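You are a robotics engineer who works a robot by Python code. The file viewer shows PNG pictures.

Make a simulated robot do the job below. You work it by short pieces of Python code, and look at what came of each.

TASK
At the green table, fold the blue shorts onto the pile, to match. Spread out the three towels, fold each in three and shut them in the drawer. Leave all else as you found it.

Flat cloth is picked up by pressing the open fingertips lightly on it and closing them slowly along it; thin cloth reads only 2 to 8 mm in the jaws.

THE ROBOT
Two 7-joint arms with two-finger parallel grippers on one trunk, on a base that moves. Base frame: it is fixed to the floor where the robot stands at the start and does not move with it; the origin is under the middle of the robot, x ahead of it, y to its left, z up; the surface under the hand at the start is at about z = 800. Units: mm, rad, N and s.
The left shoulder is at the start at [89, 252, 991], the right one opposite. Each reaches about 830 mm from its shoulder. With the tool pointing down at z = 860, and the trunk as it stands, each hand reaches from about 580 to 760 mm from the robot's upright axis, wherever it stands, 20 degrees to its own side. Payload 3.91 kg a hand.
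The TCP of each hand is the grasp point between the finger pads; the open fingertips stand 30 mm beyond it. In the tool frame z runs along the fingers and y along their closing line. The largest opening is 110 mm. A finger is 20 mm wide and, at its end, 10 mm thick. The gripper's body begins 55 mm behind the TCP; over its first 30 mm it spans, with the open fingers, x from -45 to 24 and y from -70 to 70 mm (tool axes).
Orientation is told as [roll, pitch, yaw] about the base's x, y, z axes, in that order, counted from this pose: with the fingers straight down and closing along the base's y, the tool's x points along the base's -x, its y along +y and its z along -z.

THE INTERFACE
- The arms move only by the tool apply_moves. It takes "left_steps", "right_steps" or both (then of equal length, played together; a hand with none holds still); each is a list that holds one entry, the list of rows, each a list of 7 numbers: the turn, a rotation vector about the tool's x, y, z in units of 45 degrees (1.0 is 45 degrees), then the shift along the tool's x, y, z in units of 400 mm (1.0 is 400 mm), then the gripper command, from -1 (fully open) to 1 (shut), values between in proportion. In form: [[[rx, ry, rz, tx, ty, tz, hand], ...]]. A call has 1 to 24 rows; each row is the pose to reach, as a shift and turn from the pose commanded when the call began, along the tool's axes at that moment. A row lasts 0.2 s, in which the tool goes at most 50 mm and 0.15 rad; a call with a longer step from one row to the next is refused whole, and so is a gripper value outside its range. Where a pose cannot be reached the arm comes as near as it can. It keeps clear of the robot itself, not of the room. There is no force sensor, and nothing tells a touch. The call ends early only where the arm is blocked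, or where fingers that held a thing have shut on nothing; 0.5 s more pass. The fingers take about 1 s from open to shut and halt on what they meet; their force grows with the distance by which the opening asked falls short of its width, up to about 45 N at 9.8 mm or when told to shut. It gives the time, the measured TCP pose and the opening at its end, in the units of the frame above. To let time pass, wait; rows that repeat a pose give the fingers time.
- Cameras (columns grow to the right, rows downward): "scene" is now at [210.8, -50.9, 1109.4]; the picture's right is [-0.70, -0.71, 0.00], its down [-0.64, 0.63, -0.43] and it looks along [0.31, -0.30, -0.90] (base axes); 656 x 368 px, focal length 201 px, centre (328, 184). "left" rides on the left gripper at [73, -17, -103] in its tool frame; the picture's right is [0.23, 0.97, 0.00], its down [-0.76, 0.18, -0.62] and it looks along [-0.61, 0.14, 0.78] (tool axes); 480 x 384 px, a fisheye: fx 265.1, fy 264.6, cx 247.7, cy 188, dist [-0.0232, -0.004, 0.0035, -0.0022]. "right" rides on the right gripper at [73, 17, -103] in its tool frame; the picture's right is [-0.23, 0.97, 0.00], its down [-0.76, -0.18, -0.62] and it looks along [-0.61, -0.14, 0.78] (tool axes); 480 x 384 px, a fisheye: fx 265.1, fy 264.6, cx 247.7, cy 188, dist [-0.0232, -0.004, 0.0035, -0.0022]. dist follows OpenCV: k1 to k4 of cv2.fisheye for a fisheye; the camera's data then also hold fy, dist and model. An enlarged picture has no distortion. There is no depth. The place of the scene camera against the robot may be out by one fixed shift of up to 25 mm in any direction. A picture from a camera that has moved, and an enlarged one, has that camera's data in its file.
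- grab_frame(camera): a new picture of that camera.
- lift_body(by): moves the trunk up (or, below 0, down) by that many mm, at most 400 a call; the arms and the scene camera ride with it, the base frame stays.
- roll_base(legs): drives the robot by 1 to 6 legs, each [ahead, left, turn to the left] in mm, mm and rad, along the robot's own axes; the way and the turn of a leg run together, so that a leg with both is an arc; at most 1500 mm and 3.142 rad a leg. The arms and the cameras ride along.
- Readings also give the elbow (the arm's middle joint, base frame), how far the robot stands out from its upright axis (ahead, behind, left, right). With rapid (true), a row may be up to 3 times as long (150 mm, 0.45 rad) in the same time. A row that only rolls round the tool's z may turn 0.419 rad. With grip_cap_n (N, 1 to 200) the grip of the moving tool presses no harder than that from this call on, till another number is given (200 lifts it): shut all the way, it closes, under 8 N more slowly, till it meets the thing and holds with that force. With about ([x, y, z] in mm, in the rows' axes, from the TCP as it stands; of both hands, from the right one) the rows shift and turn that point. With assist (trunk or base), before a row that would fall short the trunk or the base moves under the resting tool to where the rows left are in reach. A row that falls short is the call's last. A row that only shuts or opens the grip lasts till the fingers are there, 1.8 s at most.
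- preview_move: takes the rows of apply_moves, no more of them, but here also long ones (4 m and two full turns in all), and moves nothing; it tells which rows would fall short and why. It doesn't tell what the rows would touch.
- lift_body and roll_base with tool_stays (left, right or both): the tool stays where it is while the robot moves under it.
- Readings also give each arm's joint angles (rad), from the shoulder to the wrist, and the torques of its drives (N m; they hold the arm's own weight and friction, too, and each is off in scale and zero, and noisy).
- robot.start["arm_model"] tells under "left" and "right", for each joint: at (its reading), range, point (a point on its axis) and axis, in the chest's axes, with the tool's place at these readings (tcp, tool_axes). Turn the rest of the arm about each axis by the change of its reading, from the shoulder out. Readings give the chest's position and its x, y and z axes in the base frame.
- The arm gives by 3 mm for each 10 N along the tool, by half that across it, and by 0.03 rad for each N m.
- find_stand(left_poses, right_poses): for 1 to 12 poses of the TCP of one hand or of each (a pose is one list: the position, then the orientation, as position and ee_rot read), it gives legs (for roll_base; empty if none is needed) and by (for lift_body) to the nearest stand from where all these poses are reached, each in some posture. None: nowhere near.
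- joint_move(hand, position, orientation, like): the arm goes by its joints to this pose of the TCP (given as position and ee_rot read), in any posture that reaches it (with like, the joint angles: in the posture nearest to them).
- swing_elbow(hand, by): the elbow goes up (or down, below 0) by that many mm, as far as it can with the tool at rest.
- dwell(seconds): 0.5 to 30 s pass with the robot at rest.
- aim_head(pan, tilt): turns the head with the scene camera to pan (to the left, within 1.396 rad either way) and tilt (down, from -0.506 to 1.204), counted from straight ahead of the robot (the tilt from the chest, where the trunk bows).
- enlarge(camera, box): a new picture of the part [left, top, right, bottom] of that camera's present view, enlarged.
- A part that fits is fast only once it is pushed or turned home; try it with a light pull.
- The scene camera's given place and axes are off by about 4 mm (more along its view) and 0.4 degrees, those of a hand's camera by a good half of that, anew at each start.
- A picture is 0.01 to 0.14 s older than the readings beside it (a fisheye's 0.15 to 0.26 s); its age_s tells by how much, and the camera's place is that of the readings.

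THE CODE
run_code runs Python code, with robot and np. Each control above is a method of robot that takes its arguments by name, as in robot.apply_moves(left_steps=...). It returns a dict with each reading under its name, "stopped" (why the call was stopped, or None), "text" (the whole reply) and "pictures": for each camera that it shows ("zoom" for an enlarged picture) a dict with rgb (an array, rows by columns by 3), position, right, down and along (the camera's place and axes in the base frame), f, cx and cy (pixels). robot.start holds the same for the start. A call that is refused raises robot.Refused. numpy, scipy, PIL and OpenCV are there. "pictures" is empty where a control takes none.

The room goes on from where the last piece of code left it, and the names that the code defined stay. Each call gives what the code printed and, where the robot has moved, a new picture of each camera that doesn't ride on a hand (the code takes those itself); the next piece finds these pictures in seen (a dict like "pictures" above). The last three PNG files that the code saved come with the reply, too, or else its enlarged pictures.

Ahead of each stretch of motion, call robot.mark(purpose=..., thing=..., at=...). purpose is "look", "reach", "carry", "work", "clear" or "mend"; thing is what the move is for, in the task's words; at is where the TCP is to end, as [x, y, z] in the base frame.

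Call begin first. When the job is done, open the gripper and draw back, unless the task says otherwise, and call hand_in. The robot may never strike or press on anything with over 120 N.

Request:
begin()

```text
The code runs in /workdir/runs/start0.
time: 0.0
left_position: [494.1, -68.5, 921.3]
left_ee_rot: [0.007, 0.004, -0.004]
left_finger_gap: 110.0
left_joint angles: [2.416, 0.007, -1.475, 1.384, 1.766, -1.712, 1.396]
left_joint torques: [19.3, 2.65, 7.59, -1.37, 0.05, -0.08, 0.06]
left_elbow: [414.0, 224.0, 1064.9]
right_position: [306.8, -390.4, 908.5]
right_ee_rot: [0.0, 0.007, 0.007]
right_finger_gap: 110.0
right_joint angles: [-0.707, 1.494, 1.784, 2.429, 1.913, -1.874, 0.826]
right_joint torques: [4.8, 2.71, 6.48, -2.39, 0.0, -0.11, -0.02]
right_elbow: [91.2, -585.9, 997.9]
trunk travel left (down, up): [-250.0, 264.0]
robot x, y, heading: [-1.6, -2.0, -0.002]
stands out: [540.0, 320.0, 310.0, 660.0]
chest position: [73.3, 0.1, 1003.2]
chest axes: [[0.807, 0.0, -0.5906], [0.0, 1.0, 0.0], [0.5906, 0.0, 0.807]]
head pan, tilt: [-0.778, 1.126]
at 0 s; pictures: scene
```

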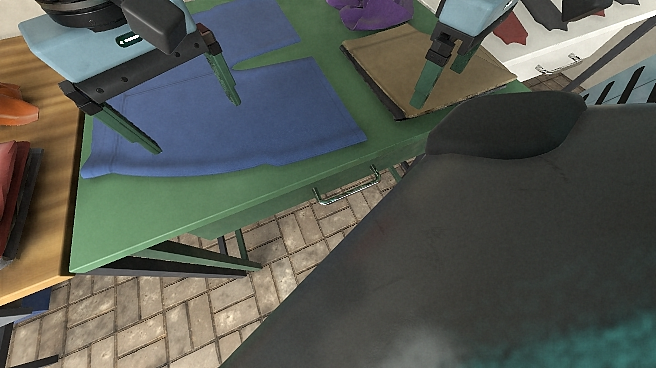

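```python
import numpy as np, cv2, json
from PIL import Image
s=robot.start
for k,v in s.items():
    if k not in('pictures',): print(k, v if k!='text' else '')
for k,p in s['pictures'].items():
    print(k,{a:b for a,b in p.items() if a!='rgb'})
for c in ['left','right']:
    r=robot.grab_frame(camera=c)
    p=r['pictures'][c]
    print(c,{a:b for a,b in p.items() if a!='rgb'})
    Image.fromarray(p['rgb']).resize((960,768),Image.LANCZOS).save(c+'.png')
Image.fromarray(s['pictures']['scene']['rgb']).resize((1312,736),Image.LANCZOS).save('scene.png')
```

```text
stopped None
text 
time 0.0
left_position [494.1, -68.5, 921.3]
left_ee_rot [0.007, 0.004, -0.004]
left_finger_gap 110.0
left_joint angles [2.416, 0.007, -1.475, 1.384, 1.766, -1.712, 1.396]
left_joint torques [19.3, 2.65, 7.59, -1.37, 0.05, -0.08, 0.06]
left_elbow [414.0, 224.0, 1064.9]
right_position [306.8, -390.4, 908.5]
right_ee_rot [0.0, 0.007, 0.007]
right_finger_gap 110.0
right_joint angles [-0.707, 1.494, 1.784, 2.429, 1.913, -1.874, 0.826]
right_joint torques [4.8, 2.71, 6.48, -2.39, 0.0, -0.11, -0.02]
right_elbow [91.2, -585.9, 997.9]
trunk travel left (down, up) [-250.0, 264.0]
robot x, y, heading [-1.6, -2.0, -0.002]
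stands out [540.0, 320.0, 310.0, 660.0]
chest position [73.3, 0.1, 1003.2]
chest axes [[0.807, 0.0, -0.5906], [0.0, 1.0, 0.0], [0.5906, 0.0, 0.807]]
head pan, tilt [-0.778, 1.126]
arm_model {'left': {'at': [2.41554, 0.00628, -1.47393, 1.38335, 1.76645, -1.71287, 1.39679], 'range': [[-1.15192, 2.96706], [-0.40143, 2.56563], [-2.56563, 2.56563], [0.03491, 2.51327], [-2.86234, 2.86234], [-2.00713, 2.00713], [-3.00197, 3.00197]], 'point': [[20.0, 182.0, 0.0], [20.0, 252.0, 0.0], [86.3, 252.6, 74.7], [238.9, 224.2, 250.9], [264.4, 134.0, 293.0], [276.3, -70.1, 336.2], [308.6, -69.6, 291.7]], 'axis': [[0.0, -1.0, 0.0], [-0.7478, 0.0, 0.6639], [-0.6639, -0.0063, -0.7478], [0.7447, -0.0967, -0.6603], [-0.0567, 0.9767, -0.207], [-0.797, -0.1692, -0.5798], [-0.5872, -0.0075, 0.8094]], 'slides': [False, False, False, False, False, False, False], 'tcp': [387.8, -68.6, 182.4], 'tool_axes': [[-0.8095, 0.0039, -0.5872], [-0.0012, 1.0, 0.0084], [0.5872, 0.0075, -0.8094]]}, 'right': {'at': [-0.70616, 1.4933, 1.78442, 2.43037, 1.91218, -1.87466, 0.82624], 'range': [[-1.15192, 2.96706], [-0.40143, 2.56563], [-2.56563, 2.56563], [0.03491, 2.51327], [-2.86234, 2.86234], [-2.00713, 2.00713], [-3.00197, 3.00197]], 'point': [[20.0, -182.0, 0.0], [20.0, -252.0, 0.0], [15.0, -351.5, -5.9], [17.4, -586.1, 6.8], [61.1, -537.9, 86.4], [133.3, -390.5, 215.5], [165.5, -390.5, 170.9]], 'axis': [[0.0, -1.0, 0.0], [-0.7608, 0.0, 0.649], [-0.0502, -0.997, -0.0589], [-0.8807, 0.0164, 0.4734], [0.3455, 0.7059, 0.6183], [0.6002, -0.6728, 0.4326], [0.5849, 0.0003, -0.8111]], 'slides': [False, False, False, False, False, False, False], 'tcp': [244.4, -390.4, 61.4], 'tool_axes': [[-0.8111, -0.0067, -0.5849], [-0.0056, 1.0, -0.0037], [0.5849, 0.0003, -0.8111]]}}
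scene {'position': array([ 210.8,  -50.9, 1109.4]), 'right': array([-0.7019, -0.7123,  0.    ]), 'down': array([-0.643 ,  0.6336, -0.4302]), 'along': array([ 0.3064, -0.3019, -0.9028]), 'f': 201.2, 'cx': 328.0, 'cy': 184.0, 'age_s': 0.115}
right {'position': array([ 233.5, -373.7, 1012. ]), 'right': array([ 0.2208,  0.9753, -0.0025]), 'down': array([ 0.7666, -0.1719,  0.6186]), 'along': array([ 0.603 , -0.1385, -0.7856]), 'f': 265.1, 'cx': 247.7, 'cy': 188.0, 'fy': 264.6, 'dist': array([-0.0232, -0.004 ,  0.0035, -0.0022]), 'model': 'fisheye', 'age_s': 0.187}
left {'position': array([ 421.8,  -85.1, 1024.8]), 'right': array([-0.2232,  0.9747,  0.0068]), 'down': array([0.7645, 0.1707, 0.6217]), 'along': array([ 0.6048,  0.144 , -0.7832]), 'f': 265.1, 'cx': 247.7, 'cy': 188.0, 'fy': 264.6, 'dist': array([-0.0232, -0.004 ,  0.0035, -0.0022]), 'model': 'fisheye', 'age_s': 0.174}
left {'position': array([ 421.8,  -85.1, 1024.8]), 'right': array([-0.2232,  0.9747,  0.0068]), 'down': array([0.7645, 0.1707, 0.6217]), 'along': array([ 0.6048,  0.144 , -0.7832]), 'f': 265.1, 'cx': 247.7, 'cy': 188.0, 'fy': 264.6, 'dist': array([-0.0232, -0.004 ,  0.0035, -0.0022]), 'model': 'fisheye', 'age_s': 0.174}
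right {'position': array([ 233.5, -373.7, 1012. ]), 'right': array([ 0.2208,  0.9753, -0.0025]), 'down': array([ 0.7666, -0.1719,  0.6186]), 'along': array([ 0.603 , -0.1385, -0.7856]), 'f': 265.1, 'cx': 247.7, 'cy': 188.0, 'fy': 264.6, 'dist': array([-0.0232, -0.004 ,  0.0035, -0.0022]), 'model': 'fisheye', 'age_s': 0.187}
at 0 s; pictures: left.png, right.png, scene.png
```

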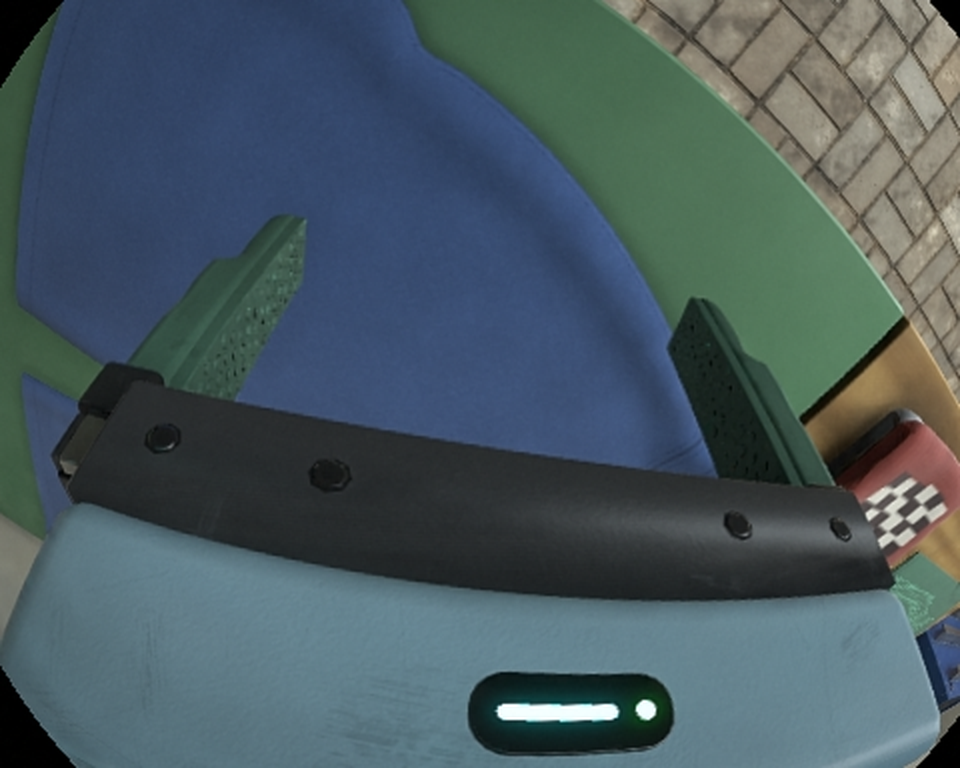

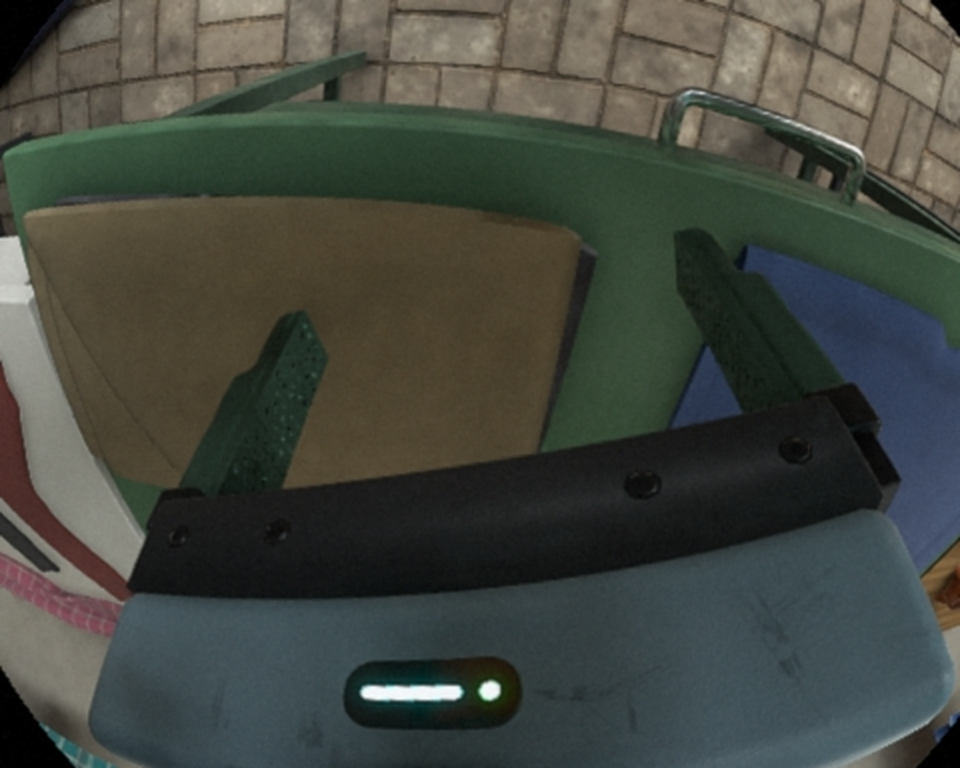

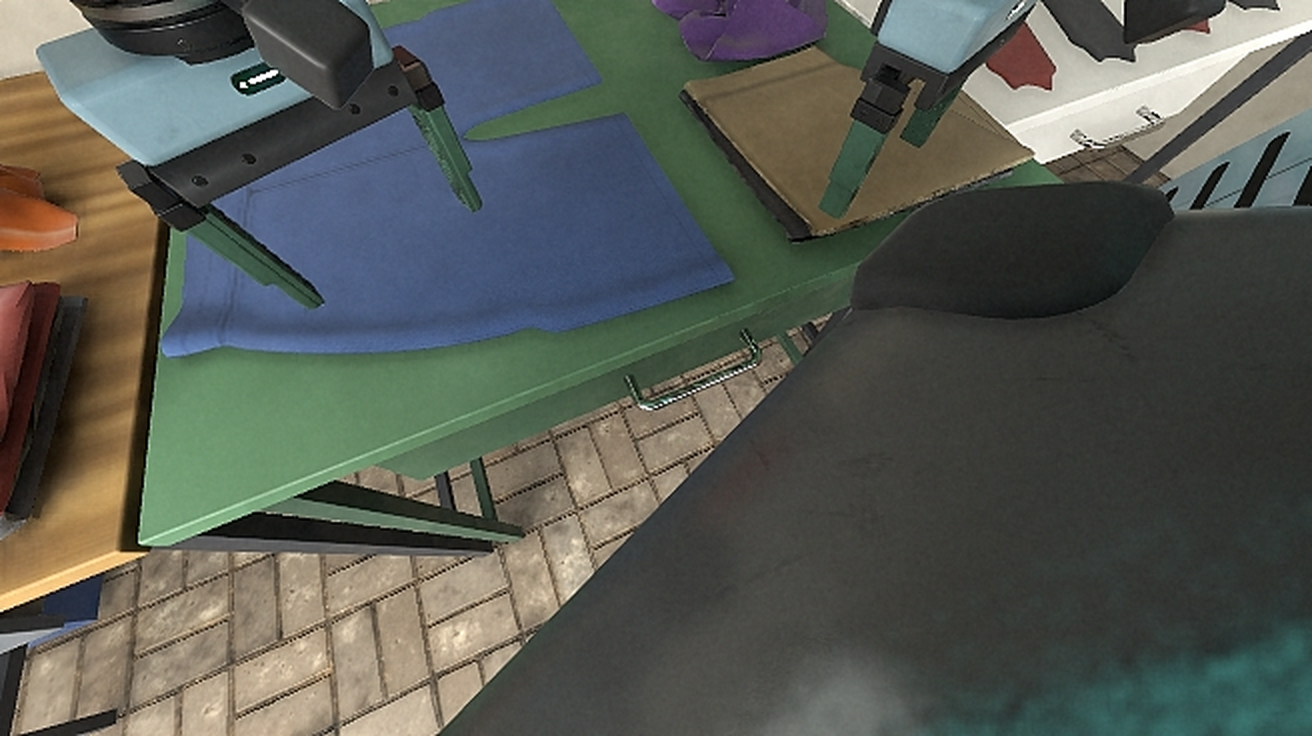

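```python
from scipy.spatial.transform import Rotation as Rot
def ray(p,u,v):
    if p.get('model')=='fisheye':
        K=np.array([[p['f'],0,p['cx']],[0,p['fy'],p['cy']],[0,0,1]])
        xd=(u-p['cx'])/p['f']; yd=(v-p['cy'])/p['fy']; rd=np.hypot(xd,yd)
        th=rd; k=p['dist']
        for i in range(20):
            th=rd/(1+k[0]*th**2+k[1]*th**4+k[2]*th**6+k[3]*th**8)
        s_=np.sin(th)/max(rd,1e-9)
        d=xd*s_*p['right']+yd*s_*p['down']+np.cos(th)*p['along']
    else:
        d=(u-p['cx'])/p['f']*p['right']+(v-p['cy'])/p['f']*p['down']+p['along']
    return d/np.linalg.norm(d)
def hit(p,u,v,z):
    d=ray(p,u,v); o=np.array(p['position'])
    return o+d*(z-o[2])/d[2]
def proj(p,P):
    P=np.asarray(P,float); q=P-np.array(p['position'])
    x=q@p['right']; y=q@p['down']; z=q@p['along']
    if p.get('model')=='fisheye':
        r=np.hypot(x,y); th=np.arctan2(r,z); k=p['dist']
        td=th*(1+k[0]*th**2+k[1]*th**4+k[2]*th**6+k[3]*th**8)
        u=p['cx']+p['f']*td*x/np.maximum(r,1e-9); v=p['cy']+p['fy']*td*y/np.maximum(r,1e-9)
        u=np.where(th<1.4,u,-1e4)
        return u,v
    zz=np.where(z>1,z,1e-3)
    return np.where(z>1,p['cx']+p['f']*x/zz,-1e4),p['cy']+p['f']*y/zz
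def tri(obs):
    A=np.zeros((3,3));b=np.zeros(3)
    for p,u,v in obs:
        d=ray(p,u,v);M=np.eye(3)-np.outer(d,d);A+=M;b+=M@np.array(p['position'])
    X=np.linalg.solve(A,b)
    return X,[round(float(np.linalg.norm(np.cross(X-np.array(p['position']),ray(p,u,v)))),1) for p,u,v in obs]
def save(p,name,s=2):
    im=Image.fromarray(p['rgb']); im.resize((int(im.width*s),int(im.height*s)),Image.LANCZOS).save(name)
P0={'scene':s['pictures']['scene'],'left':robot.grab_frame(camera='left')['pictures']['left'],'right':robot.grab_frame(camera='right')['pictures']['right']}
robot.mark(purpose='look',thing='the green table',at=[494,-68,921])
r=robot.aim_head(pan=-0.6,tilt=0.35)
print(r['text'])
P1=robot.grab_frame(camera='scene')['pictures']['scene']
save(P1,'scene.png')
```

```text
time: 1.5
left_position: [494.1, -68.5, 921.3]
left_ee_rot: [0.007, 0.004, -0.004]
left_finger_gap: 110.0
left_joint angles: [2.416, 0.007, -1.475, 1.384, 1.766, -1.712, 1.396]
left_joint torques: [19.55, 2.5, 6.63, -1.05, 0.01, -0.13, 0.07]
left_elbow: [414.0, 224.0, 1064.9]
right_position: [306.8, -390.4, 908.5]
right_ee_rot: [0.0, 0.007, 0.007]
right_finger_gap: 110.0
right_joint angles: [-0.707, 1.494, 1.784, 2.429, 1.913, -1.874, 0.826]
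right_joint torques: [4.85, 2.76, 6.53, -2.4, -0.02, -0.12, -0.02]
right_elbow: [91.2, -585.9, 997.9]
trunk travel left (down, up): [-250.0, 264.0]
robot x, y, heading: [-1.6, -2.0, -0.002]
stands out: [540.0, 320.0, 310.0, 660.0]
chest position: [73.3, 0.1, 1003.2]
chest axes: [[0.807, 0.0, -0.5906], [0.0, 1.0, 0.0], [0.5906, 0.0, 0.807]]
head pan, tilt: [-0.6, 0.351]
at 2 s; pictures: scene, scene.png
```

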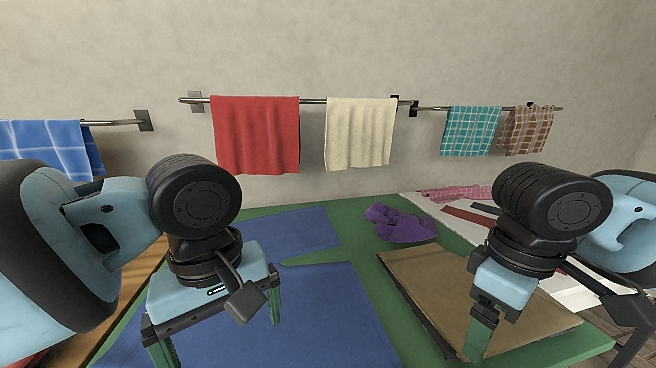

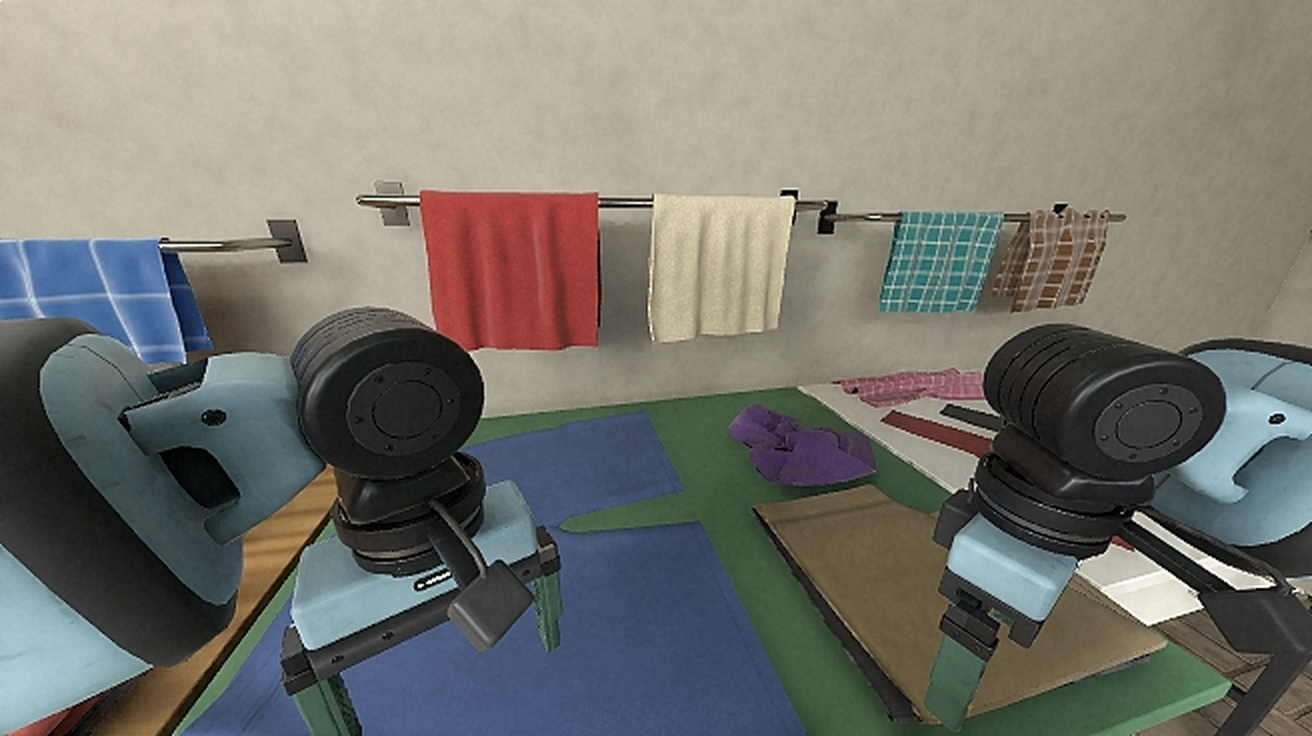

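```python
print({a:b for a,b in P1.items() if a!='rgb'})
z1=robot.enlarge(camera='scene',box=[345,185,465,255])['pictures']['zoom']
z2=robot.enlarge(camera='scene',box=[165,80,425,225])['pictures']['zoom']
print(z1['rgb'].shape,{a:b for a,b in z1.items() if a!='rgb'})
save(z1,'z1.png',1.5);save(z2,'z2.png',1.5)
def ortho(p,z,x0,x1,y0,y1,res=1.0,name=None,grid=100):
    xs=np.arange(x1,x0,-res); ys=np.arange(y1,y0,-res)
    X,Y=np.meshgrid(xs,ys,indexing='ij')
    P=np.stack([X,Y,np.full_like(X,z)],-1)
    u,v=proj(p,P)
    im=cv2.remap(p['rgb'],u.astype(np.float32),v.astype(np.float32),cv2.INTER_CUBIC)
    im=im.copy()
    if grid:
        for x in np.arange(np.ceil(x0/grid)*grid,x1,grid):
            r_=int((x1-x)/res); im[r_,::3]=(255,255,255); cv2.putText(im,'x%d'%x,(2,r_-2),0,0.4,(255,255,0),1)
        for y in np.arange(np.ceil(y0/grid)*grid,y1,grid):
            c=int((y1-y)/res)
            if c<im.shape[1]: im[::3,c]=(255,255,255); cv2.putText(im,'y%d'%y,(c+2,12),0,0.4,(255,255,0),1)
    if name: Image.fromarray(im).save(name)
    return im
a=ortho(P0['scene'],800,0,1200,-900,400,1.5);b=ortho(P1,800,0,1200,-900,400,1.5)
Image.fromarray(np.hstack([a,b])).save('o.png')
```

```text
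{'position': array([ 256.3,  -66.5, 1187.1]), 'right': array([-0.5651, -0.825 ,  0.    ]), 'down': array([-0.2835,  0.1942, -0.9391]), 'along': array([ 0.7748, -0.5307, -0.3437]), 'f': 201.2, 'cx': 328.0, 'cy': 184.0, 'age_s': 0.097}
(368, 656, 3) {'position': array([ 256.3,  -66.5, 1187.1]), 'right': array([-0.5651, -0.825 ,  0.    ]), 'down': array([-0.2835,  0.1942, -0.9391]), 'along': array([ 0.7748, -0.5307, -0.3437]), 'f': 1057.5, 'cx': -76.8, 'cy': -5.3, 'age_s': 0.097}
Traceback (most recent call last):
  File "code3", line 22, in <module>
    a=ortho(P0['scene'],800,0,1200,-900,400,1.5);b=ortho(P1,800,0,1200,-900,400,1.5)
  File "code3", line 16, in ortho
    r_=int((x1-x)/res); im[r_,::3]=(255,255,255); cv2.putText(im,'x%d'%x,(2,r_-2),0,0.4,(255,255,0),1)
                        ~~^^^^^^^^
IndexError: index 800 is out of bounds for axis 0 with size 800
at 2 s; pictures: z1.png, z2.png
```

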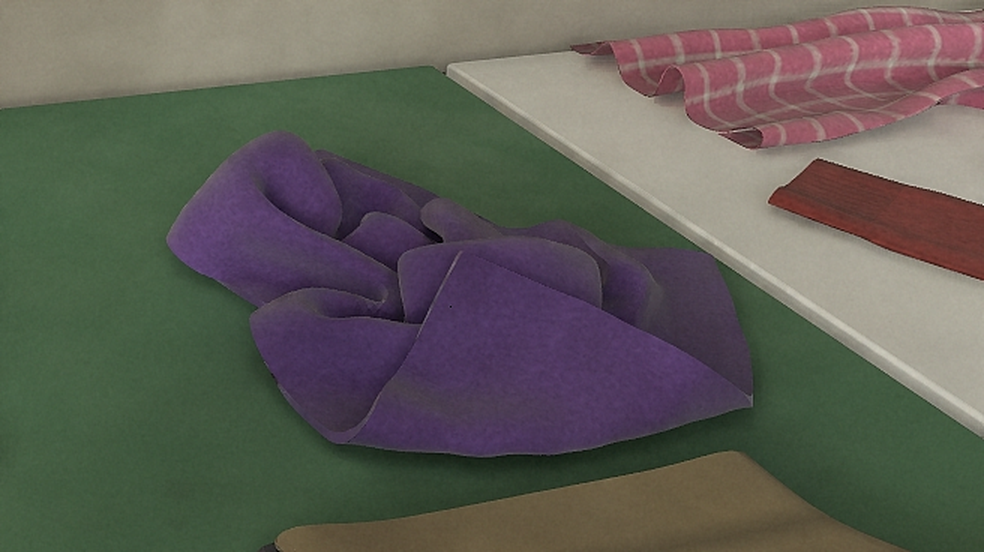

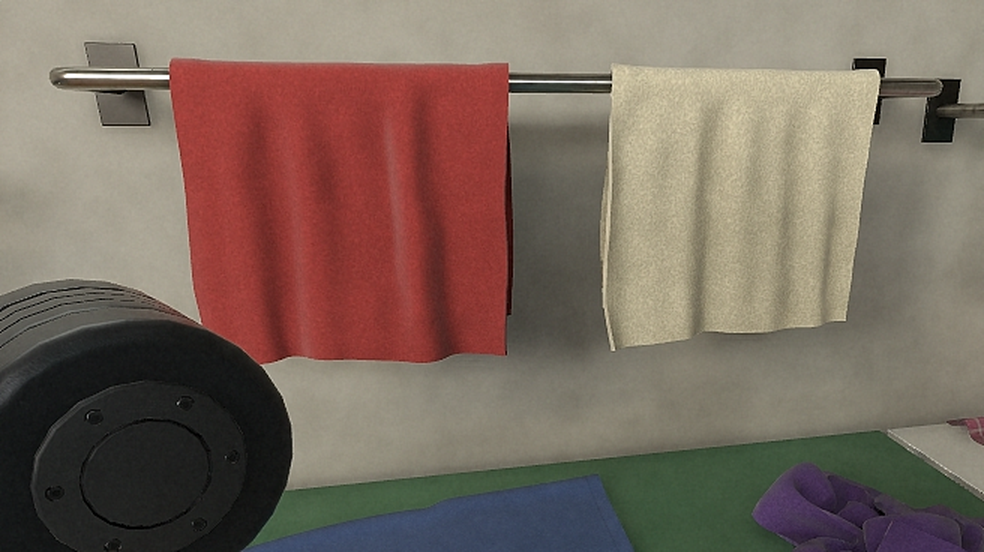

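```python
def ortho(p,z,x0,x1,y0,y1,res=1.0,name=None,grid=100,F=None):
    xs=np.arange(x1,x0,-res); ys=np.arange(y1,y0,-res)
    X,Y=np.meshgrid(xs,ys,indexing='ij')
    P=np.stack([X,Y,np.full_like(X,z)],-1)
    if F is not None: P=F(P)
    u,v=proj(p,P)
    im=cv2.remap(p['rgb'],u.astype(np.float32),v.astype(np.float32),cv2.INTER_CUBIC).copy()
    if grid:
        for x in np.arange(np.ceil(x0/grid)*grid,x1,grid):
            r_=int((x1-x)/res)
            if r_<im.shape[0]: im[r_,::4]=(255,255,255); cv2.putText(im,'x%d'%x,(2,r_-2),0,0.4,(255,255,0),1)
        for y in np.arange(np.ceil(y0/grid)*grid,y1,grid):
            c=int((y1-y)/res)
            if c<im.shape[1]: im[::4,c]=(255,255,255); cv2.putText(im,'y%d'%y,(c+2,12),0,0.4,(255,255,0),1)
    if name: Image.fromarray(im).save(name)
    return im
a=ortho(P0['scene'],800,0,1200,-900,400,1.5);b=ortho(P1,800,0,1200,-900,400,1.5)
Image.fromarray(np.hstack([a,b])).save('o.png')
S=P0['scene'];L=P0['left'];R=P0['right']
print('front-left table corner',tri([(S,140/2,543/2),(L,903/2,318/2)]))
print('shorts near hem corner',tri([(S,734/2,280/2),(R,748/2,245/2)]))
print('shorts inner hem',tri([(S,626/2,114/2),(P1,699/2,521/2),(L,18/2,302/2)]))
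print('front right corner',tri([(P1,1231/2,683/2),(R,5/2,152/2)]))
print('pile corner',tri([(S,1033/2,153/2),(P1,1167/2,641/2),(R,25/2,213/2)]))
print('handle',tri([(S,645/2,405/2),(R,858/2,155/2)]),tri([(S,758/2,360/2),(R,685/2,97/2)]))
```

```text
front-left table corner (array([498.55858683, 224.83924918, 775.25373761]), [3.4, 3.4])
shorts near hem corner (array([ 339.22100432, -277.89945372,  796.54773743]), [7.7, 7.7])
shorts inner hem (array([ 605.08126125, -381.91820489,  788.26318141]), [3.7, 4.3, 6.5])
front right corner (array([ 143.36828982, -803.8404943 ,  673.99290658]), [8.0, 8.0])
pile corner (array([ 211.8891313 , -619.12599538,  816.74049372]), [4.4, 7.9, 11.9])
handle (array([ 330.39471027, -147.43507352,  706.29244034]), [5.4, 5.4]) (array([ 282.67372607, -275.00938395,  706.48386603]), [8.1, 8.1])
at 2 s; pictures: o.png
```

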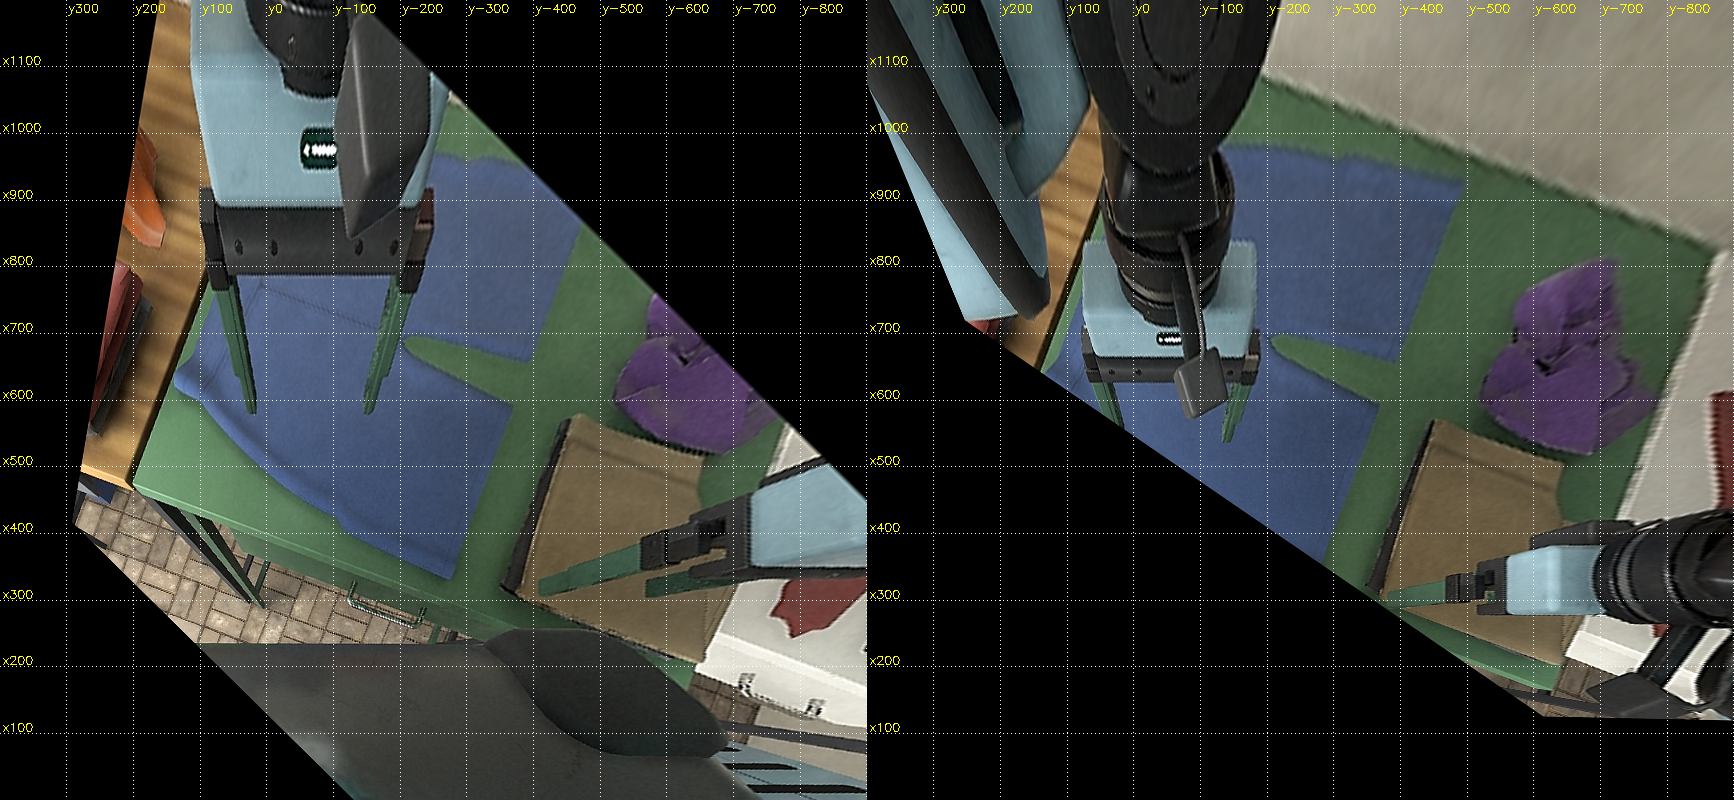

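```python
def zoom(cam,box,name,s=1.5):
    z=robot.enlarge(camera=cam,box=box)['pictures']['zoom']; save(z,name,s); return z
Z1=zoom('scene',[365,235,625,368],'z1.png',2)
Z2=zoom('right',[0,80,150,270],'z2.png',2)
Z3=zoom('right',[200,80,340,250],'z3.png',2)
```

```text
at 2 s; pictures: z1.png, z2.png, z3.png
```

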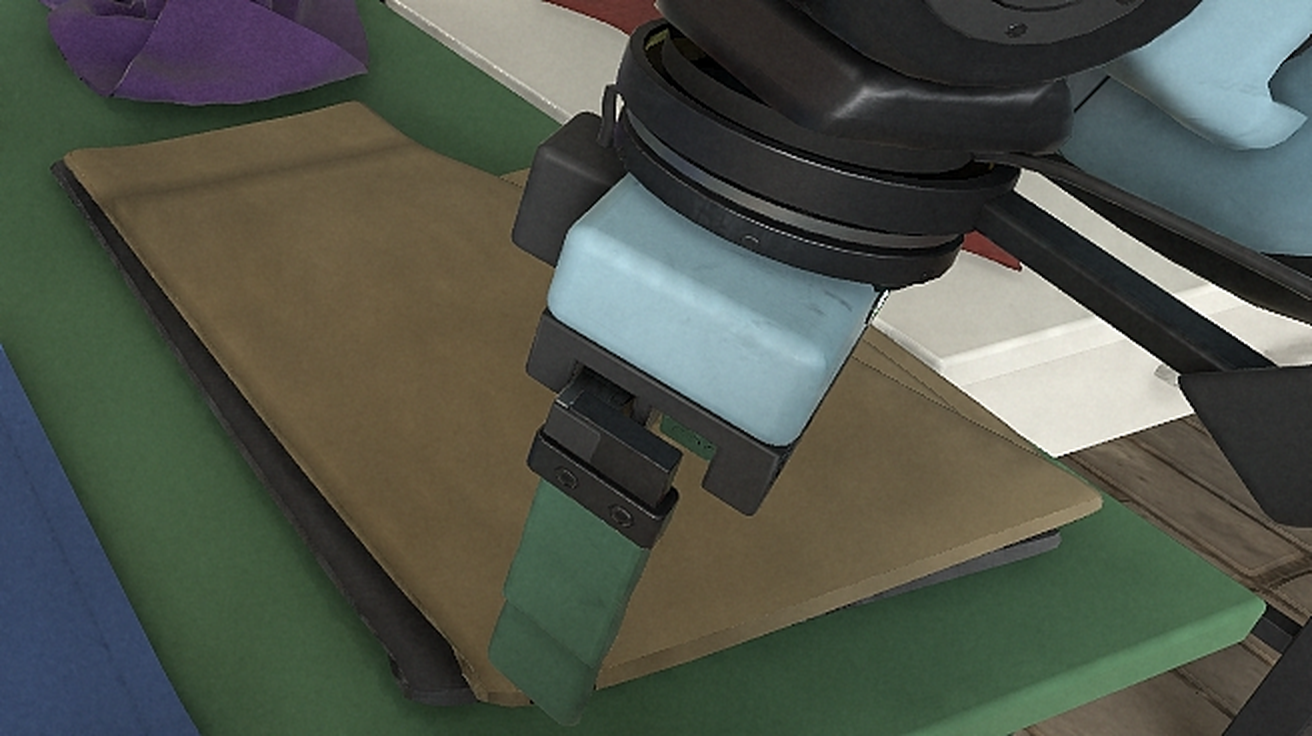

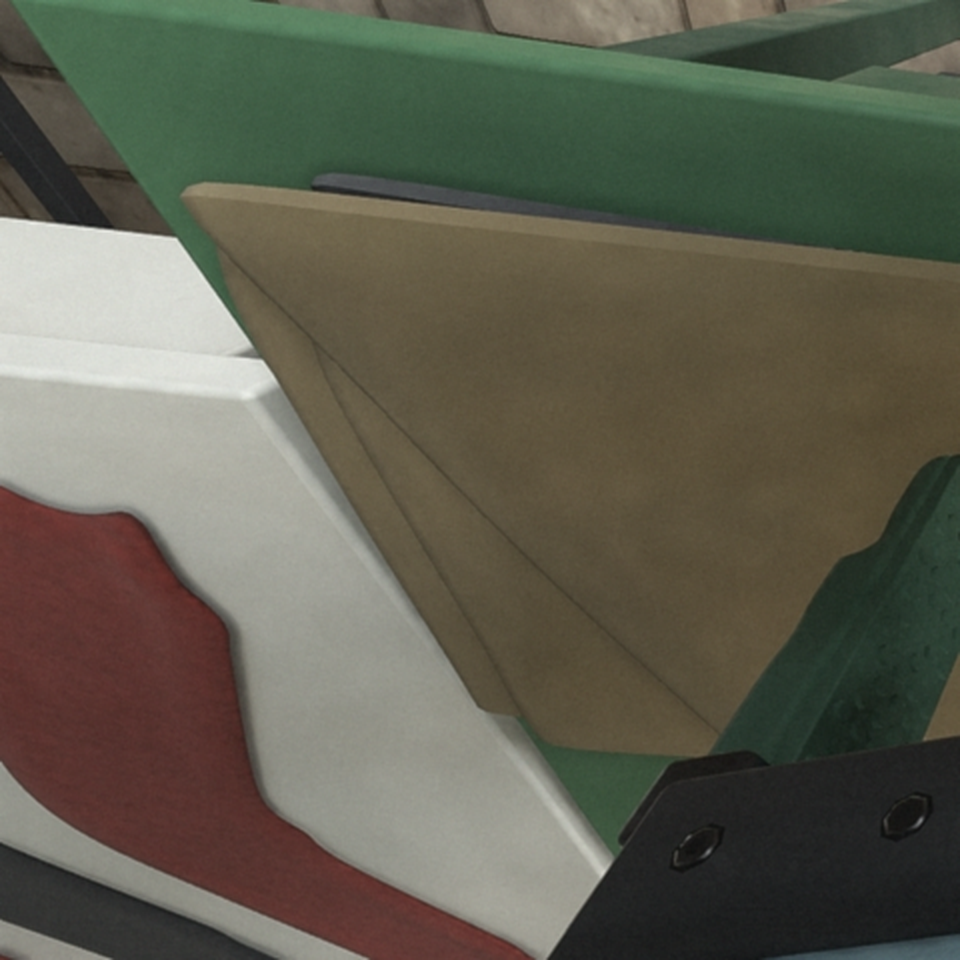

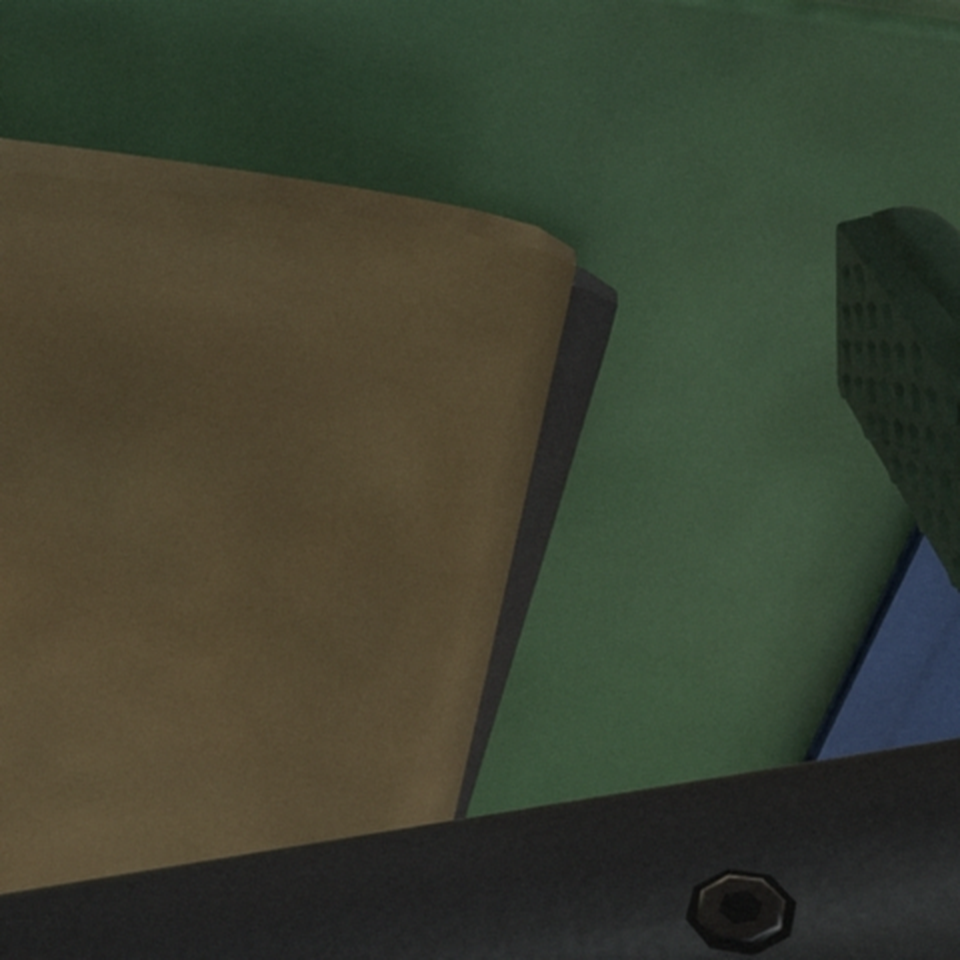

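```python
R0=np.diag([-1.,1,-1])
def RM(e): return Rot.from_euler('xyz',e).as_matrix()@R0
def EE(Rm): return Rot.from_matrix(Rm@R0.T).as_euler('xyz')
ST=r
def tipbox(pos,e,gap):
    Rm=RM(e); out=[]
    for sy in(1,-1):
        out.append([np.array(pos)+Rm@np.array([x,sy*(gap/2+t),30]) for x,t in[(-10,0),(10,0),(10,10),(-10,10)]])
    return np.array(out)
def draw(p,polys,s=2,col=(255,255,0),base=None):
    im=base if base is not None else np.array(Image.fromarray(p['rgb']).resize((int(p['rgb'].shape[1]*s),int(p['rgb'].shape[0]*s)),Image.LANCZOS))
    for q in polys:
        u,v=proj(p,np.array(q)); pts=np.stack([(u+.5)*s-.5,(v+.5)*s-.5],-1)
        if np.all(np.abs(pts)<9000): cv2.polylines(im,[np.round(pts).astype(np.int32)],True,col,1)
    return im
polys=list(tipbox(ST['left_position'],ST['left_ee_rot'],110))+list(tipbox(ST['right_position'],ST['right_ee_rot'],110))
im=draw(S,polys,4); Image.fromarray(im[200:700,500:1900]).save('a.png')
Za=robot.enlarge(camera='scene',box=[225,285,335,345])['pictures']['zoom']
Zb=robot.enlarge(camera='scene',box=[425,308,535,368])['pictures']['zoom']
Image.fromarray(np.vstack([draw(Za,polys,1.5),draw(Zb,polys,1.5)])).save('b.png')
Image.fromarray(np.hstack([draw(L,polys[:2],2),draw(R,polys[2:],2)])).save('c.png')
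```

```text
at 2 s; pictures: a.png, b.png, c.png
```

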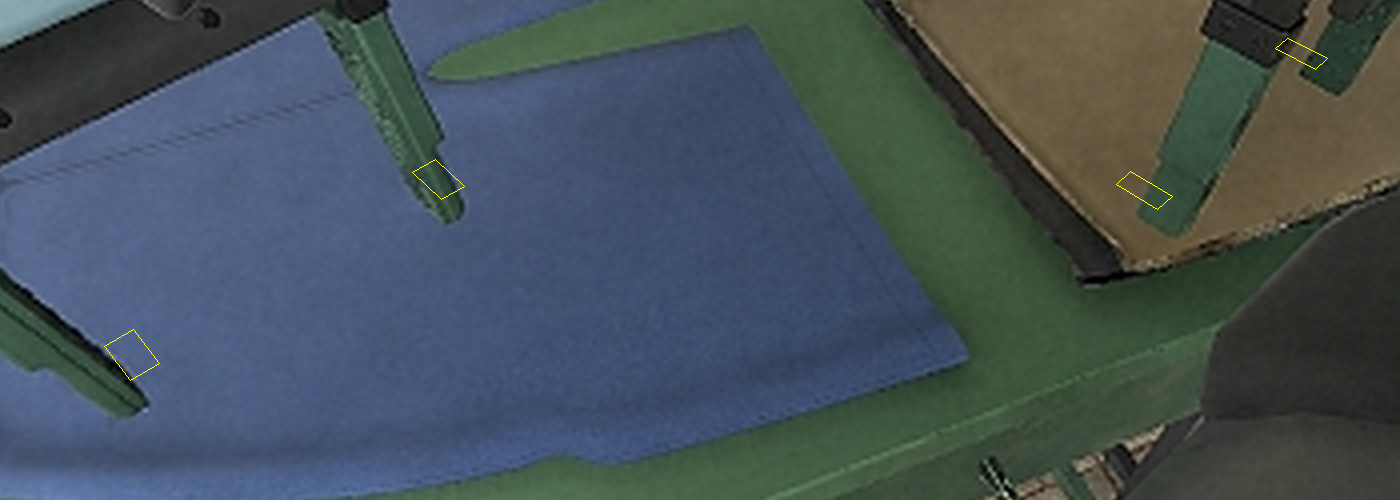

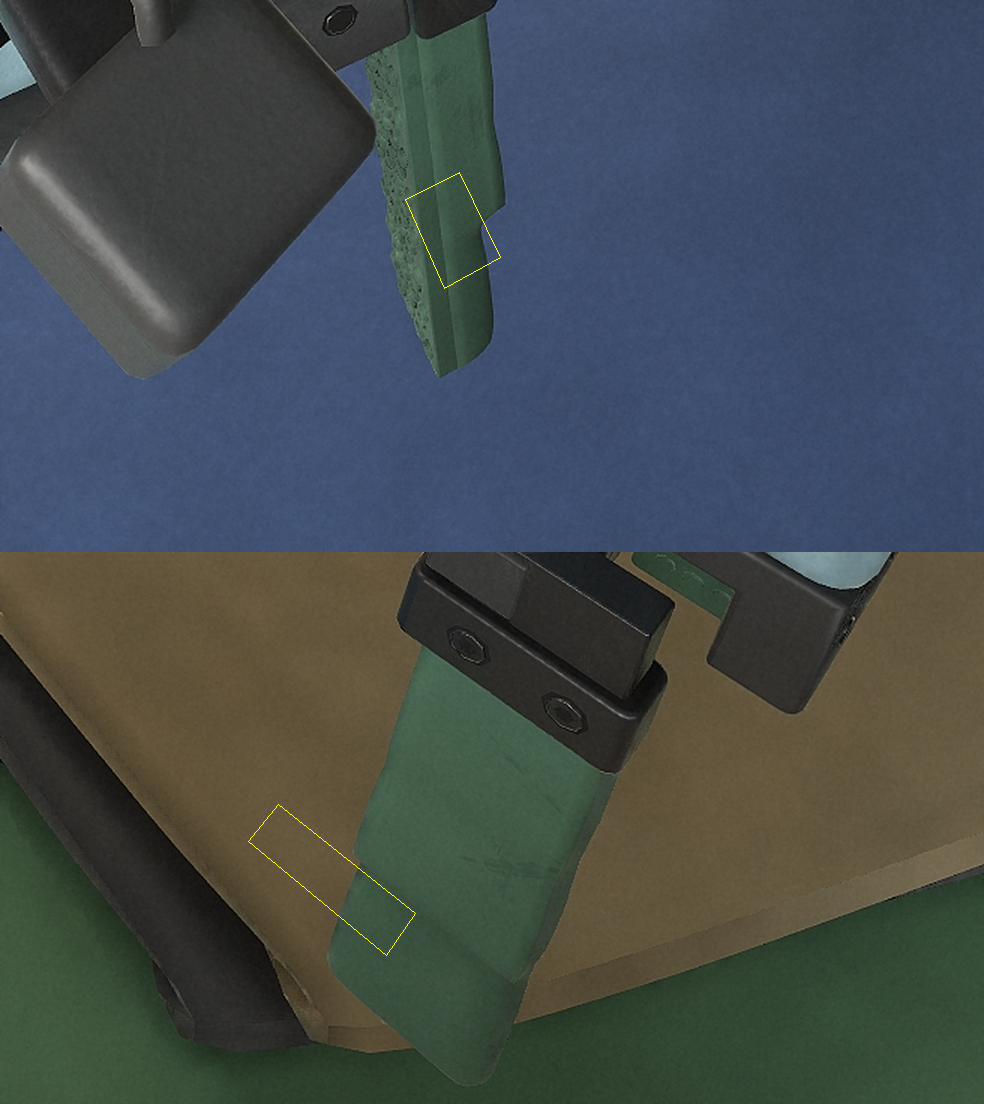

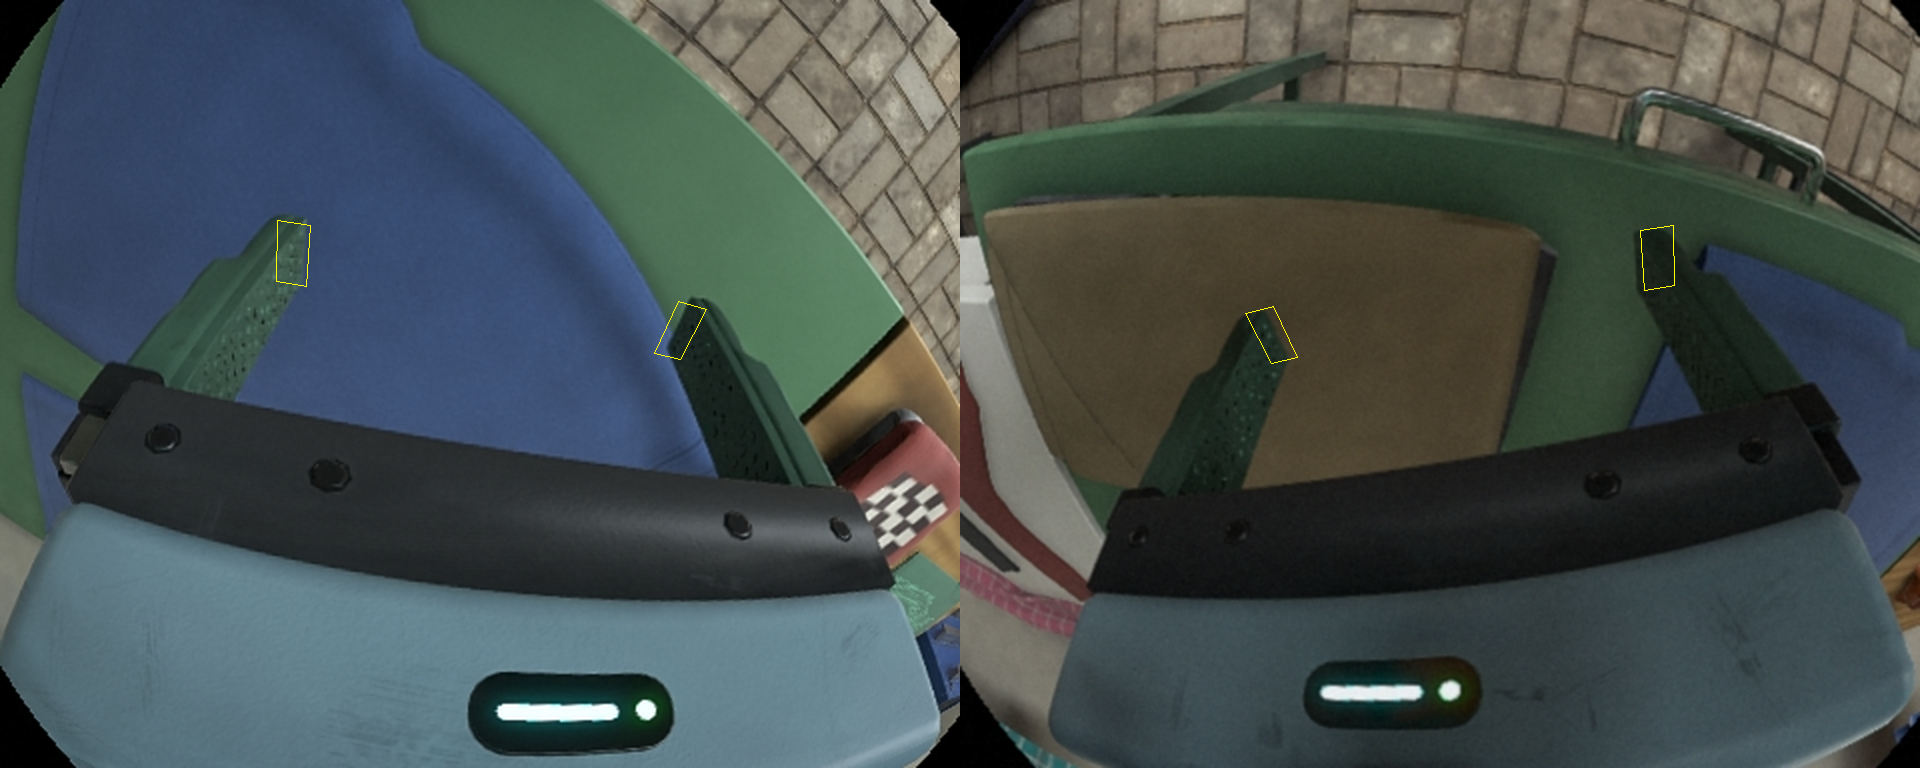

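```python
from scipy.optimize import least_squares
pl=np.array(polys) # [L+,L-,R+,R-][corner: (-10,in),(10,in),(10,out),(-10,out)]
def a2(x,y): return ((x+500+.5)/4-.5,(y+200+.5)/4-.5)
def b2(x,y): return ((x+.5)/1.5-.5,(y+.5)/1.5-.5)
obs=[(S,(pl[0][1]+pl[0][2])/2,a2(133,411)),(S,(pl[1][1]+pl[1][2])/2,a2(455,217)),
(S,(pl[2][2]+pl[2][3])/2,a2(1157,227)),(S,(pl[3][0]+pl[3][1])/2,a2(1319,87)),
(Za,pl[1][1],b2(441,377)),(Zb,(pl[2][2]+pl[2][3])/2,b2(404,1027-552))]
def sh(p,d,mode):
    q=dict(p); q['position']=np.array(p['position'])+(d if mode=='base' else d[0]*p['right']+d[1]*p['down']+d[2]*p['along']); return q
for mode in('base','cam'):
    def res(d):
        o=[]
        for p,X,(u,v) in obs:
            q=sh(p,d,mode); dd=ray(q,u,v); w=X-q['position']; o+=list(w-dd*(w@dd))
        return np.array(o)
    f=least_squares(res,np.zeros(3)); print(mode,f.x.round(1),np.linalg.norm(f.fun.reshape(-1,3),axis=1).round(1))
    Sx=sh(S,f.x,mode);Px=sh(P1,f.x,mode)
    print('  front-left table corner',tri([(Sx,140/2,543/2),(L,903/2,318/2)]))
    print('  shorts near hem corner',tri([(Sx,734/2,280/2),(R,748/2,245/2)]))
    print('  shorts inner hem',tri([(Sx,626/2,114/2),(Px,699/2,521/2),(L,18/2,302/2)]))
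    print('  pile corner',tri([(Sx,1033/2,153/2),(Px,1167/2,641/2),(R,25/2,213/2)]))
    print('  handle',tri([(Sx,645/2,405/2),(R,858/2,155/2)]),tri([(Sx,758/2,360/2),(R,685/2,97/2)]))
```

```text
base [15.8 -8.2 -1.3] [1.4 1.9 0.8 2.4 2.  0.8]
  front-left table corner (array([491.137943  , 194.37332425, 800.27407572]), [2.6, 2.6])
  shorts near hem corner (array([ 345.17619482, -279.19345513,  800.70159568]), [0.4, 0.4])
  shorts inner hem (array([ 606.45905287, -378.78072218,  796.56424411]), [2.2, 2.8, 0.7])
  pile corner (array([ 222.76158476, -616.56681198,  820.88047268]), [0.6, 2.4, 1.8])
  handle (array([ 335.5584803 , -152.45176929,  714.66316555]), [2.2, 2.2]) (array([ 289.15410491, -277.29330062,  714.08543474]), [0.4, 0.4])
cam [ -4.7 -13.7   7.9] [1.6 1.1 1.5 3.4 4.9 3.2]
  front-left table corner (array([491.64779504, 196.52612481, 798.44884914]), [2.7, 2.7])
  shorts near hem corner (array([ 344.65638714, -279.14607564,  800.49867214]), [1.0, 1.0])
  shorts inner hem (array([ 611.40793104, -383.25147973,  793.53379529]), [3.3, 5.7, 2.6])
  pile corner (array([ 221.00289373, -618.64238759,  822.08837536]), [2.1, 4.2, 2.5])
  handle (array([ 335.10858835, -152.17479038,  714.16511243]), [1.6, 1.6]) (array([ 288.62169086, -277.16885591,  713.65874063]), [1.0, 1.0])
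at 2 s; pictures: none, as the robot has not moved
```

```python
DSH=np.array([15.8,-8.2,-1.3])
Sx=sh(S,DSH,'base');Px=sh(P1,DSH,'base')
pts={'FL':hit(Sx,139.5/2,542/2,800),'F2':hit(Sx,850/2,258/2,800),'FR':hit(Px,1228/2,681/2,800),'BR':hit(Px,797/2,386/2,800),'B2':hit(Px,480/2,421/2,800),'L2':hit(Sx,168/2,228/2,800),'FRr':hit(R,6/2,155/2,800),'FLl':hit(L,903/2,318/2,800)}
for k,v in pts.items(): print(k,v.round(0))
d=pts['FR']-pts['FL']; TH=np.arctan2(d[1],d[0])+np.pi/2; print(TH,np.linalg.norm(d))
d=pts['F2']-pts['FL']; print(np.arctan2(d[1],d[0])+np.pi/2)
d=pts['BR']-pts['FR']; print(np.arctan2(d[1],d[0]),np.linalg.norm(d))
d=pts['BR']-pts['B2']; print(np.arctan2(d[1],d[0])+np.pi/2)
TO=(pts['FL']+pts['FR'])/2; TO[2]=0
def Rz(a): return Rot.from_euler('z',a).as_matrix()
def T2W(P): return np.asarray(P,float)@Rz(TH).T+TO
def W2T(P): return (np.asarray(P,float)-TO)@Rz(TH)
print(TO,W2T([0,0,0]))
def top(p,z=800,box=(-100,800,-520,520),res=1.0,name=None,grid=100): return ortho(p,z,*box,res=res,name=name,grid=grid,F=T2W)
Image.fromarray(np.hstack([top(Sx,res=1.1),top(Px,res=1.1)])).save('o.png')
```

```text
FL [490. 192. 800.]
F2 [ 283. -380.  800.]
FR [ 183. -632.  800.]
BR [ 836. -886.  800.]
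B2 [1085. -194.  800.]
L2 [792.  81. 800.]
FRr [ 184. -642.  800.]
FLl [493. 199. 800.]
-0.3565355794975533 879.2507550689392
-0.3465297103707905
-0.37026611672486875 701.1909335784417
-0.3446753791625956
[ 336.11461559 -220.27228337    0.        ] [-391.85850342   89.1057065     0.        ]
at 2 s; pictures: o.png
```

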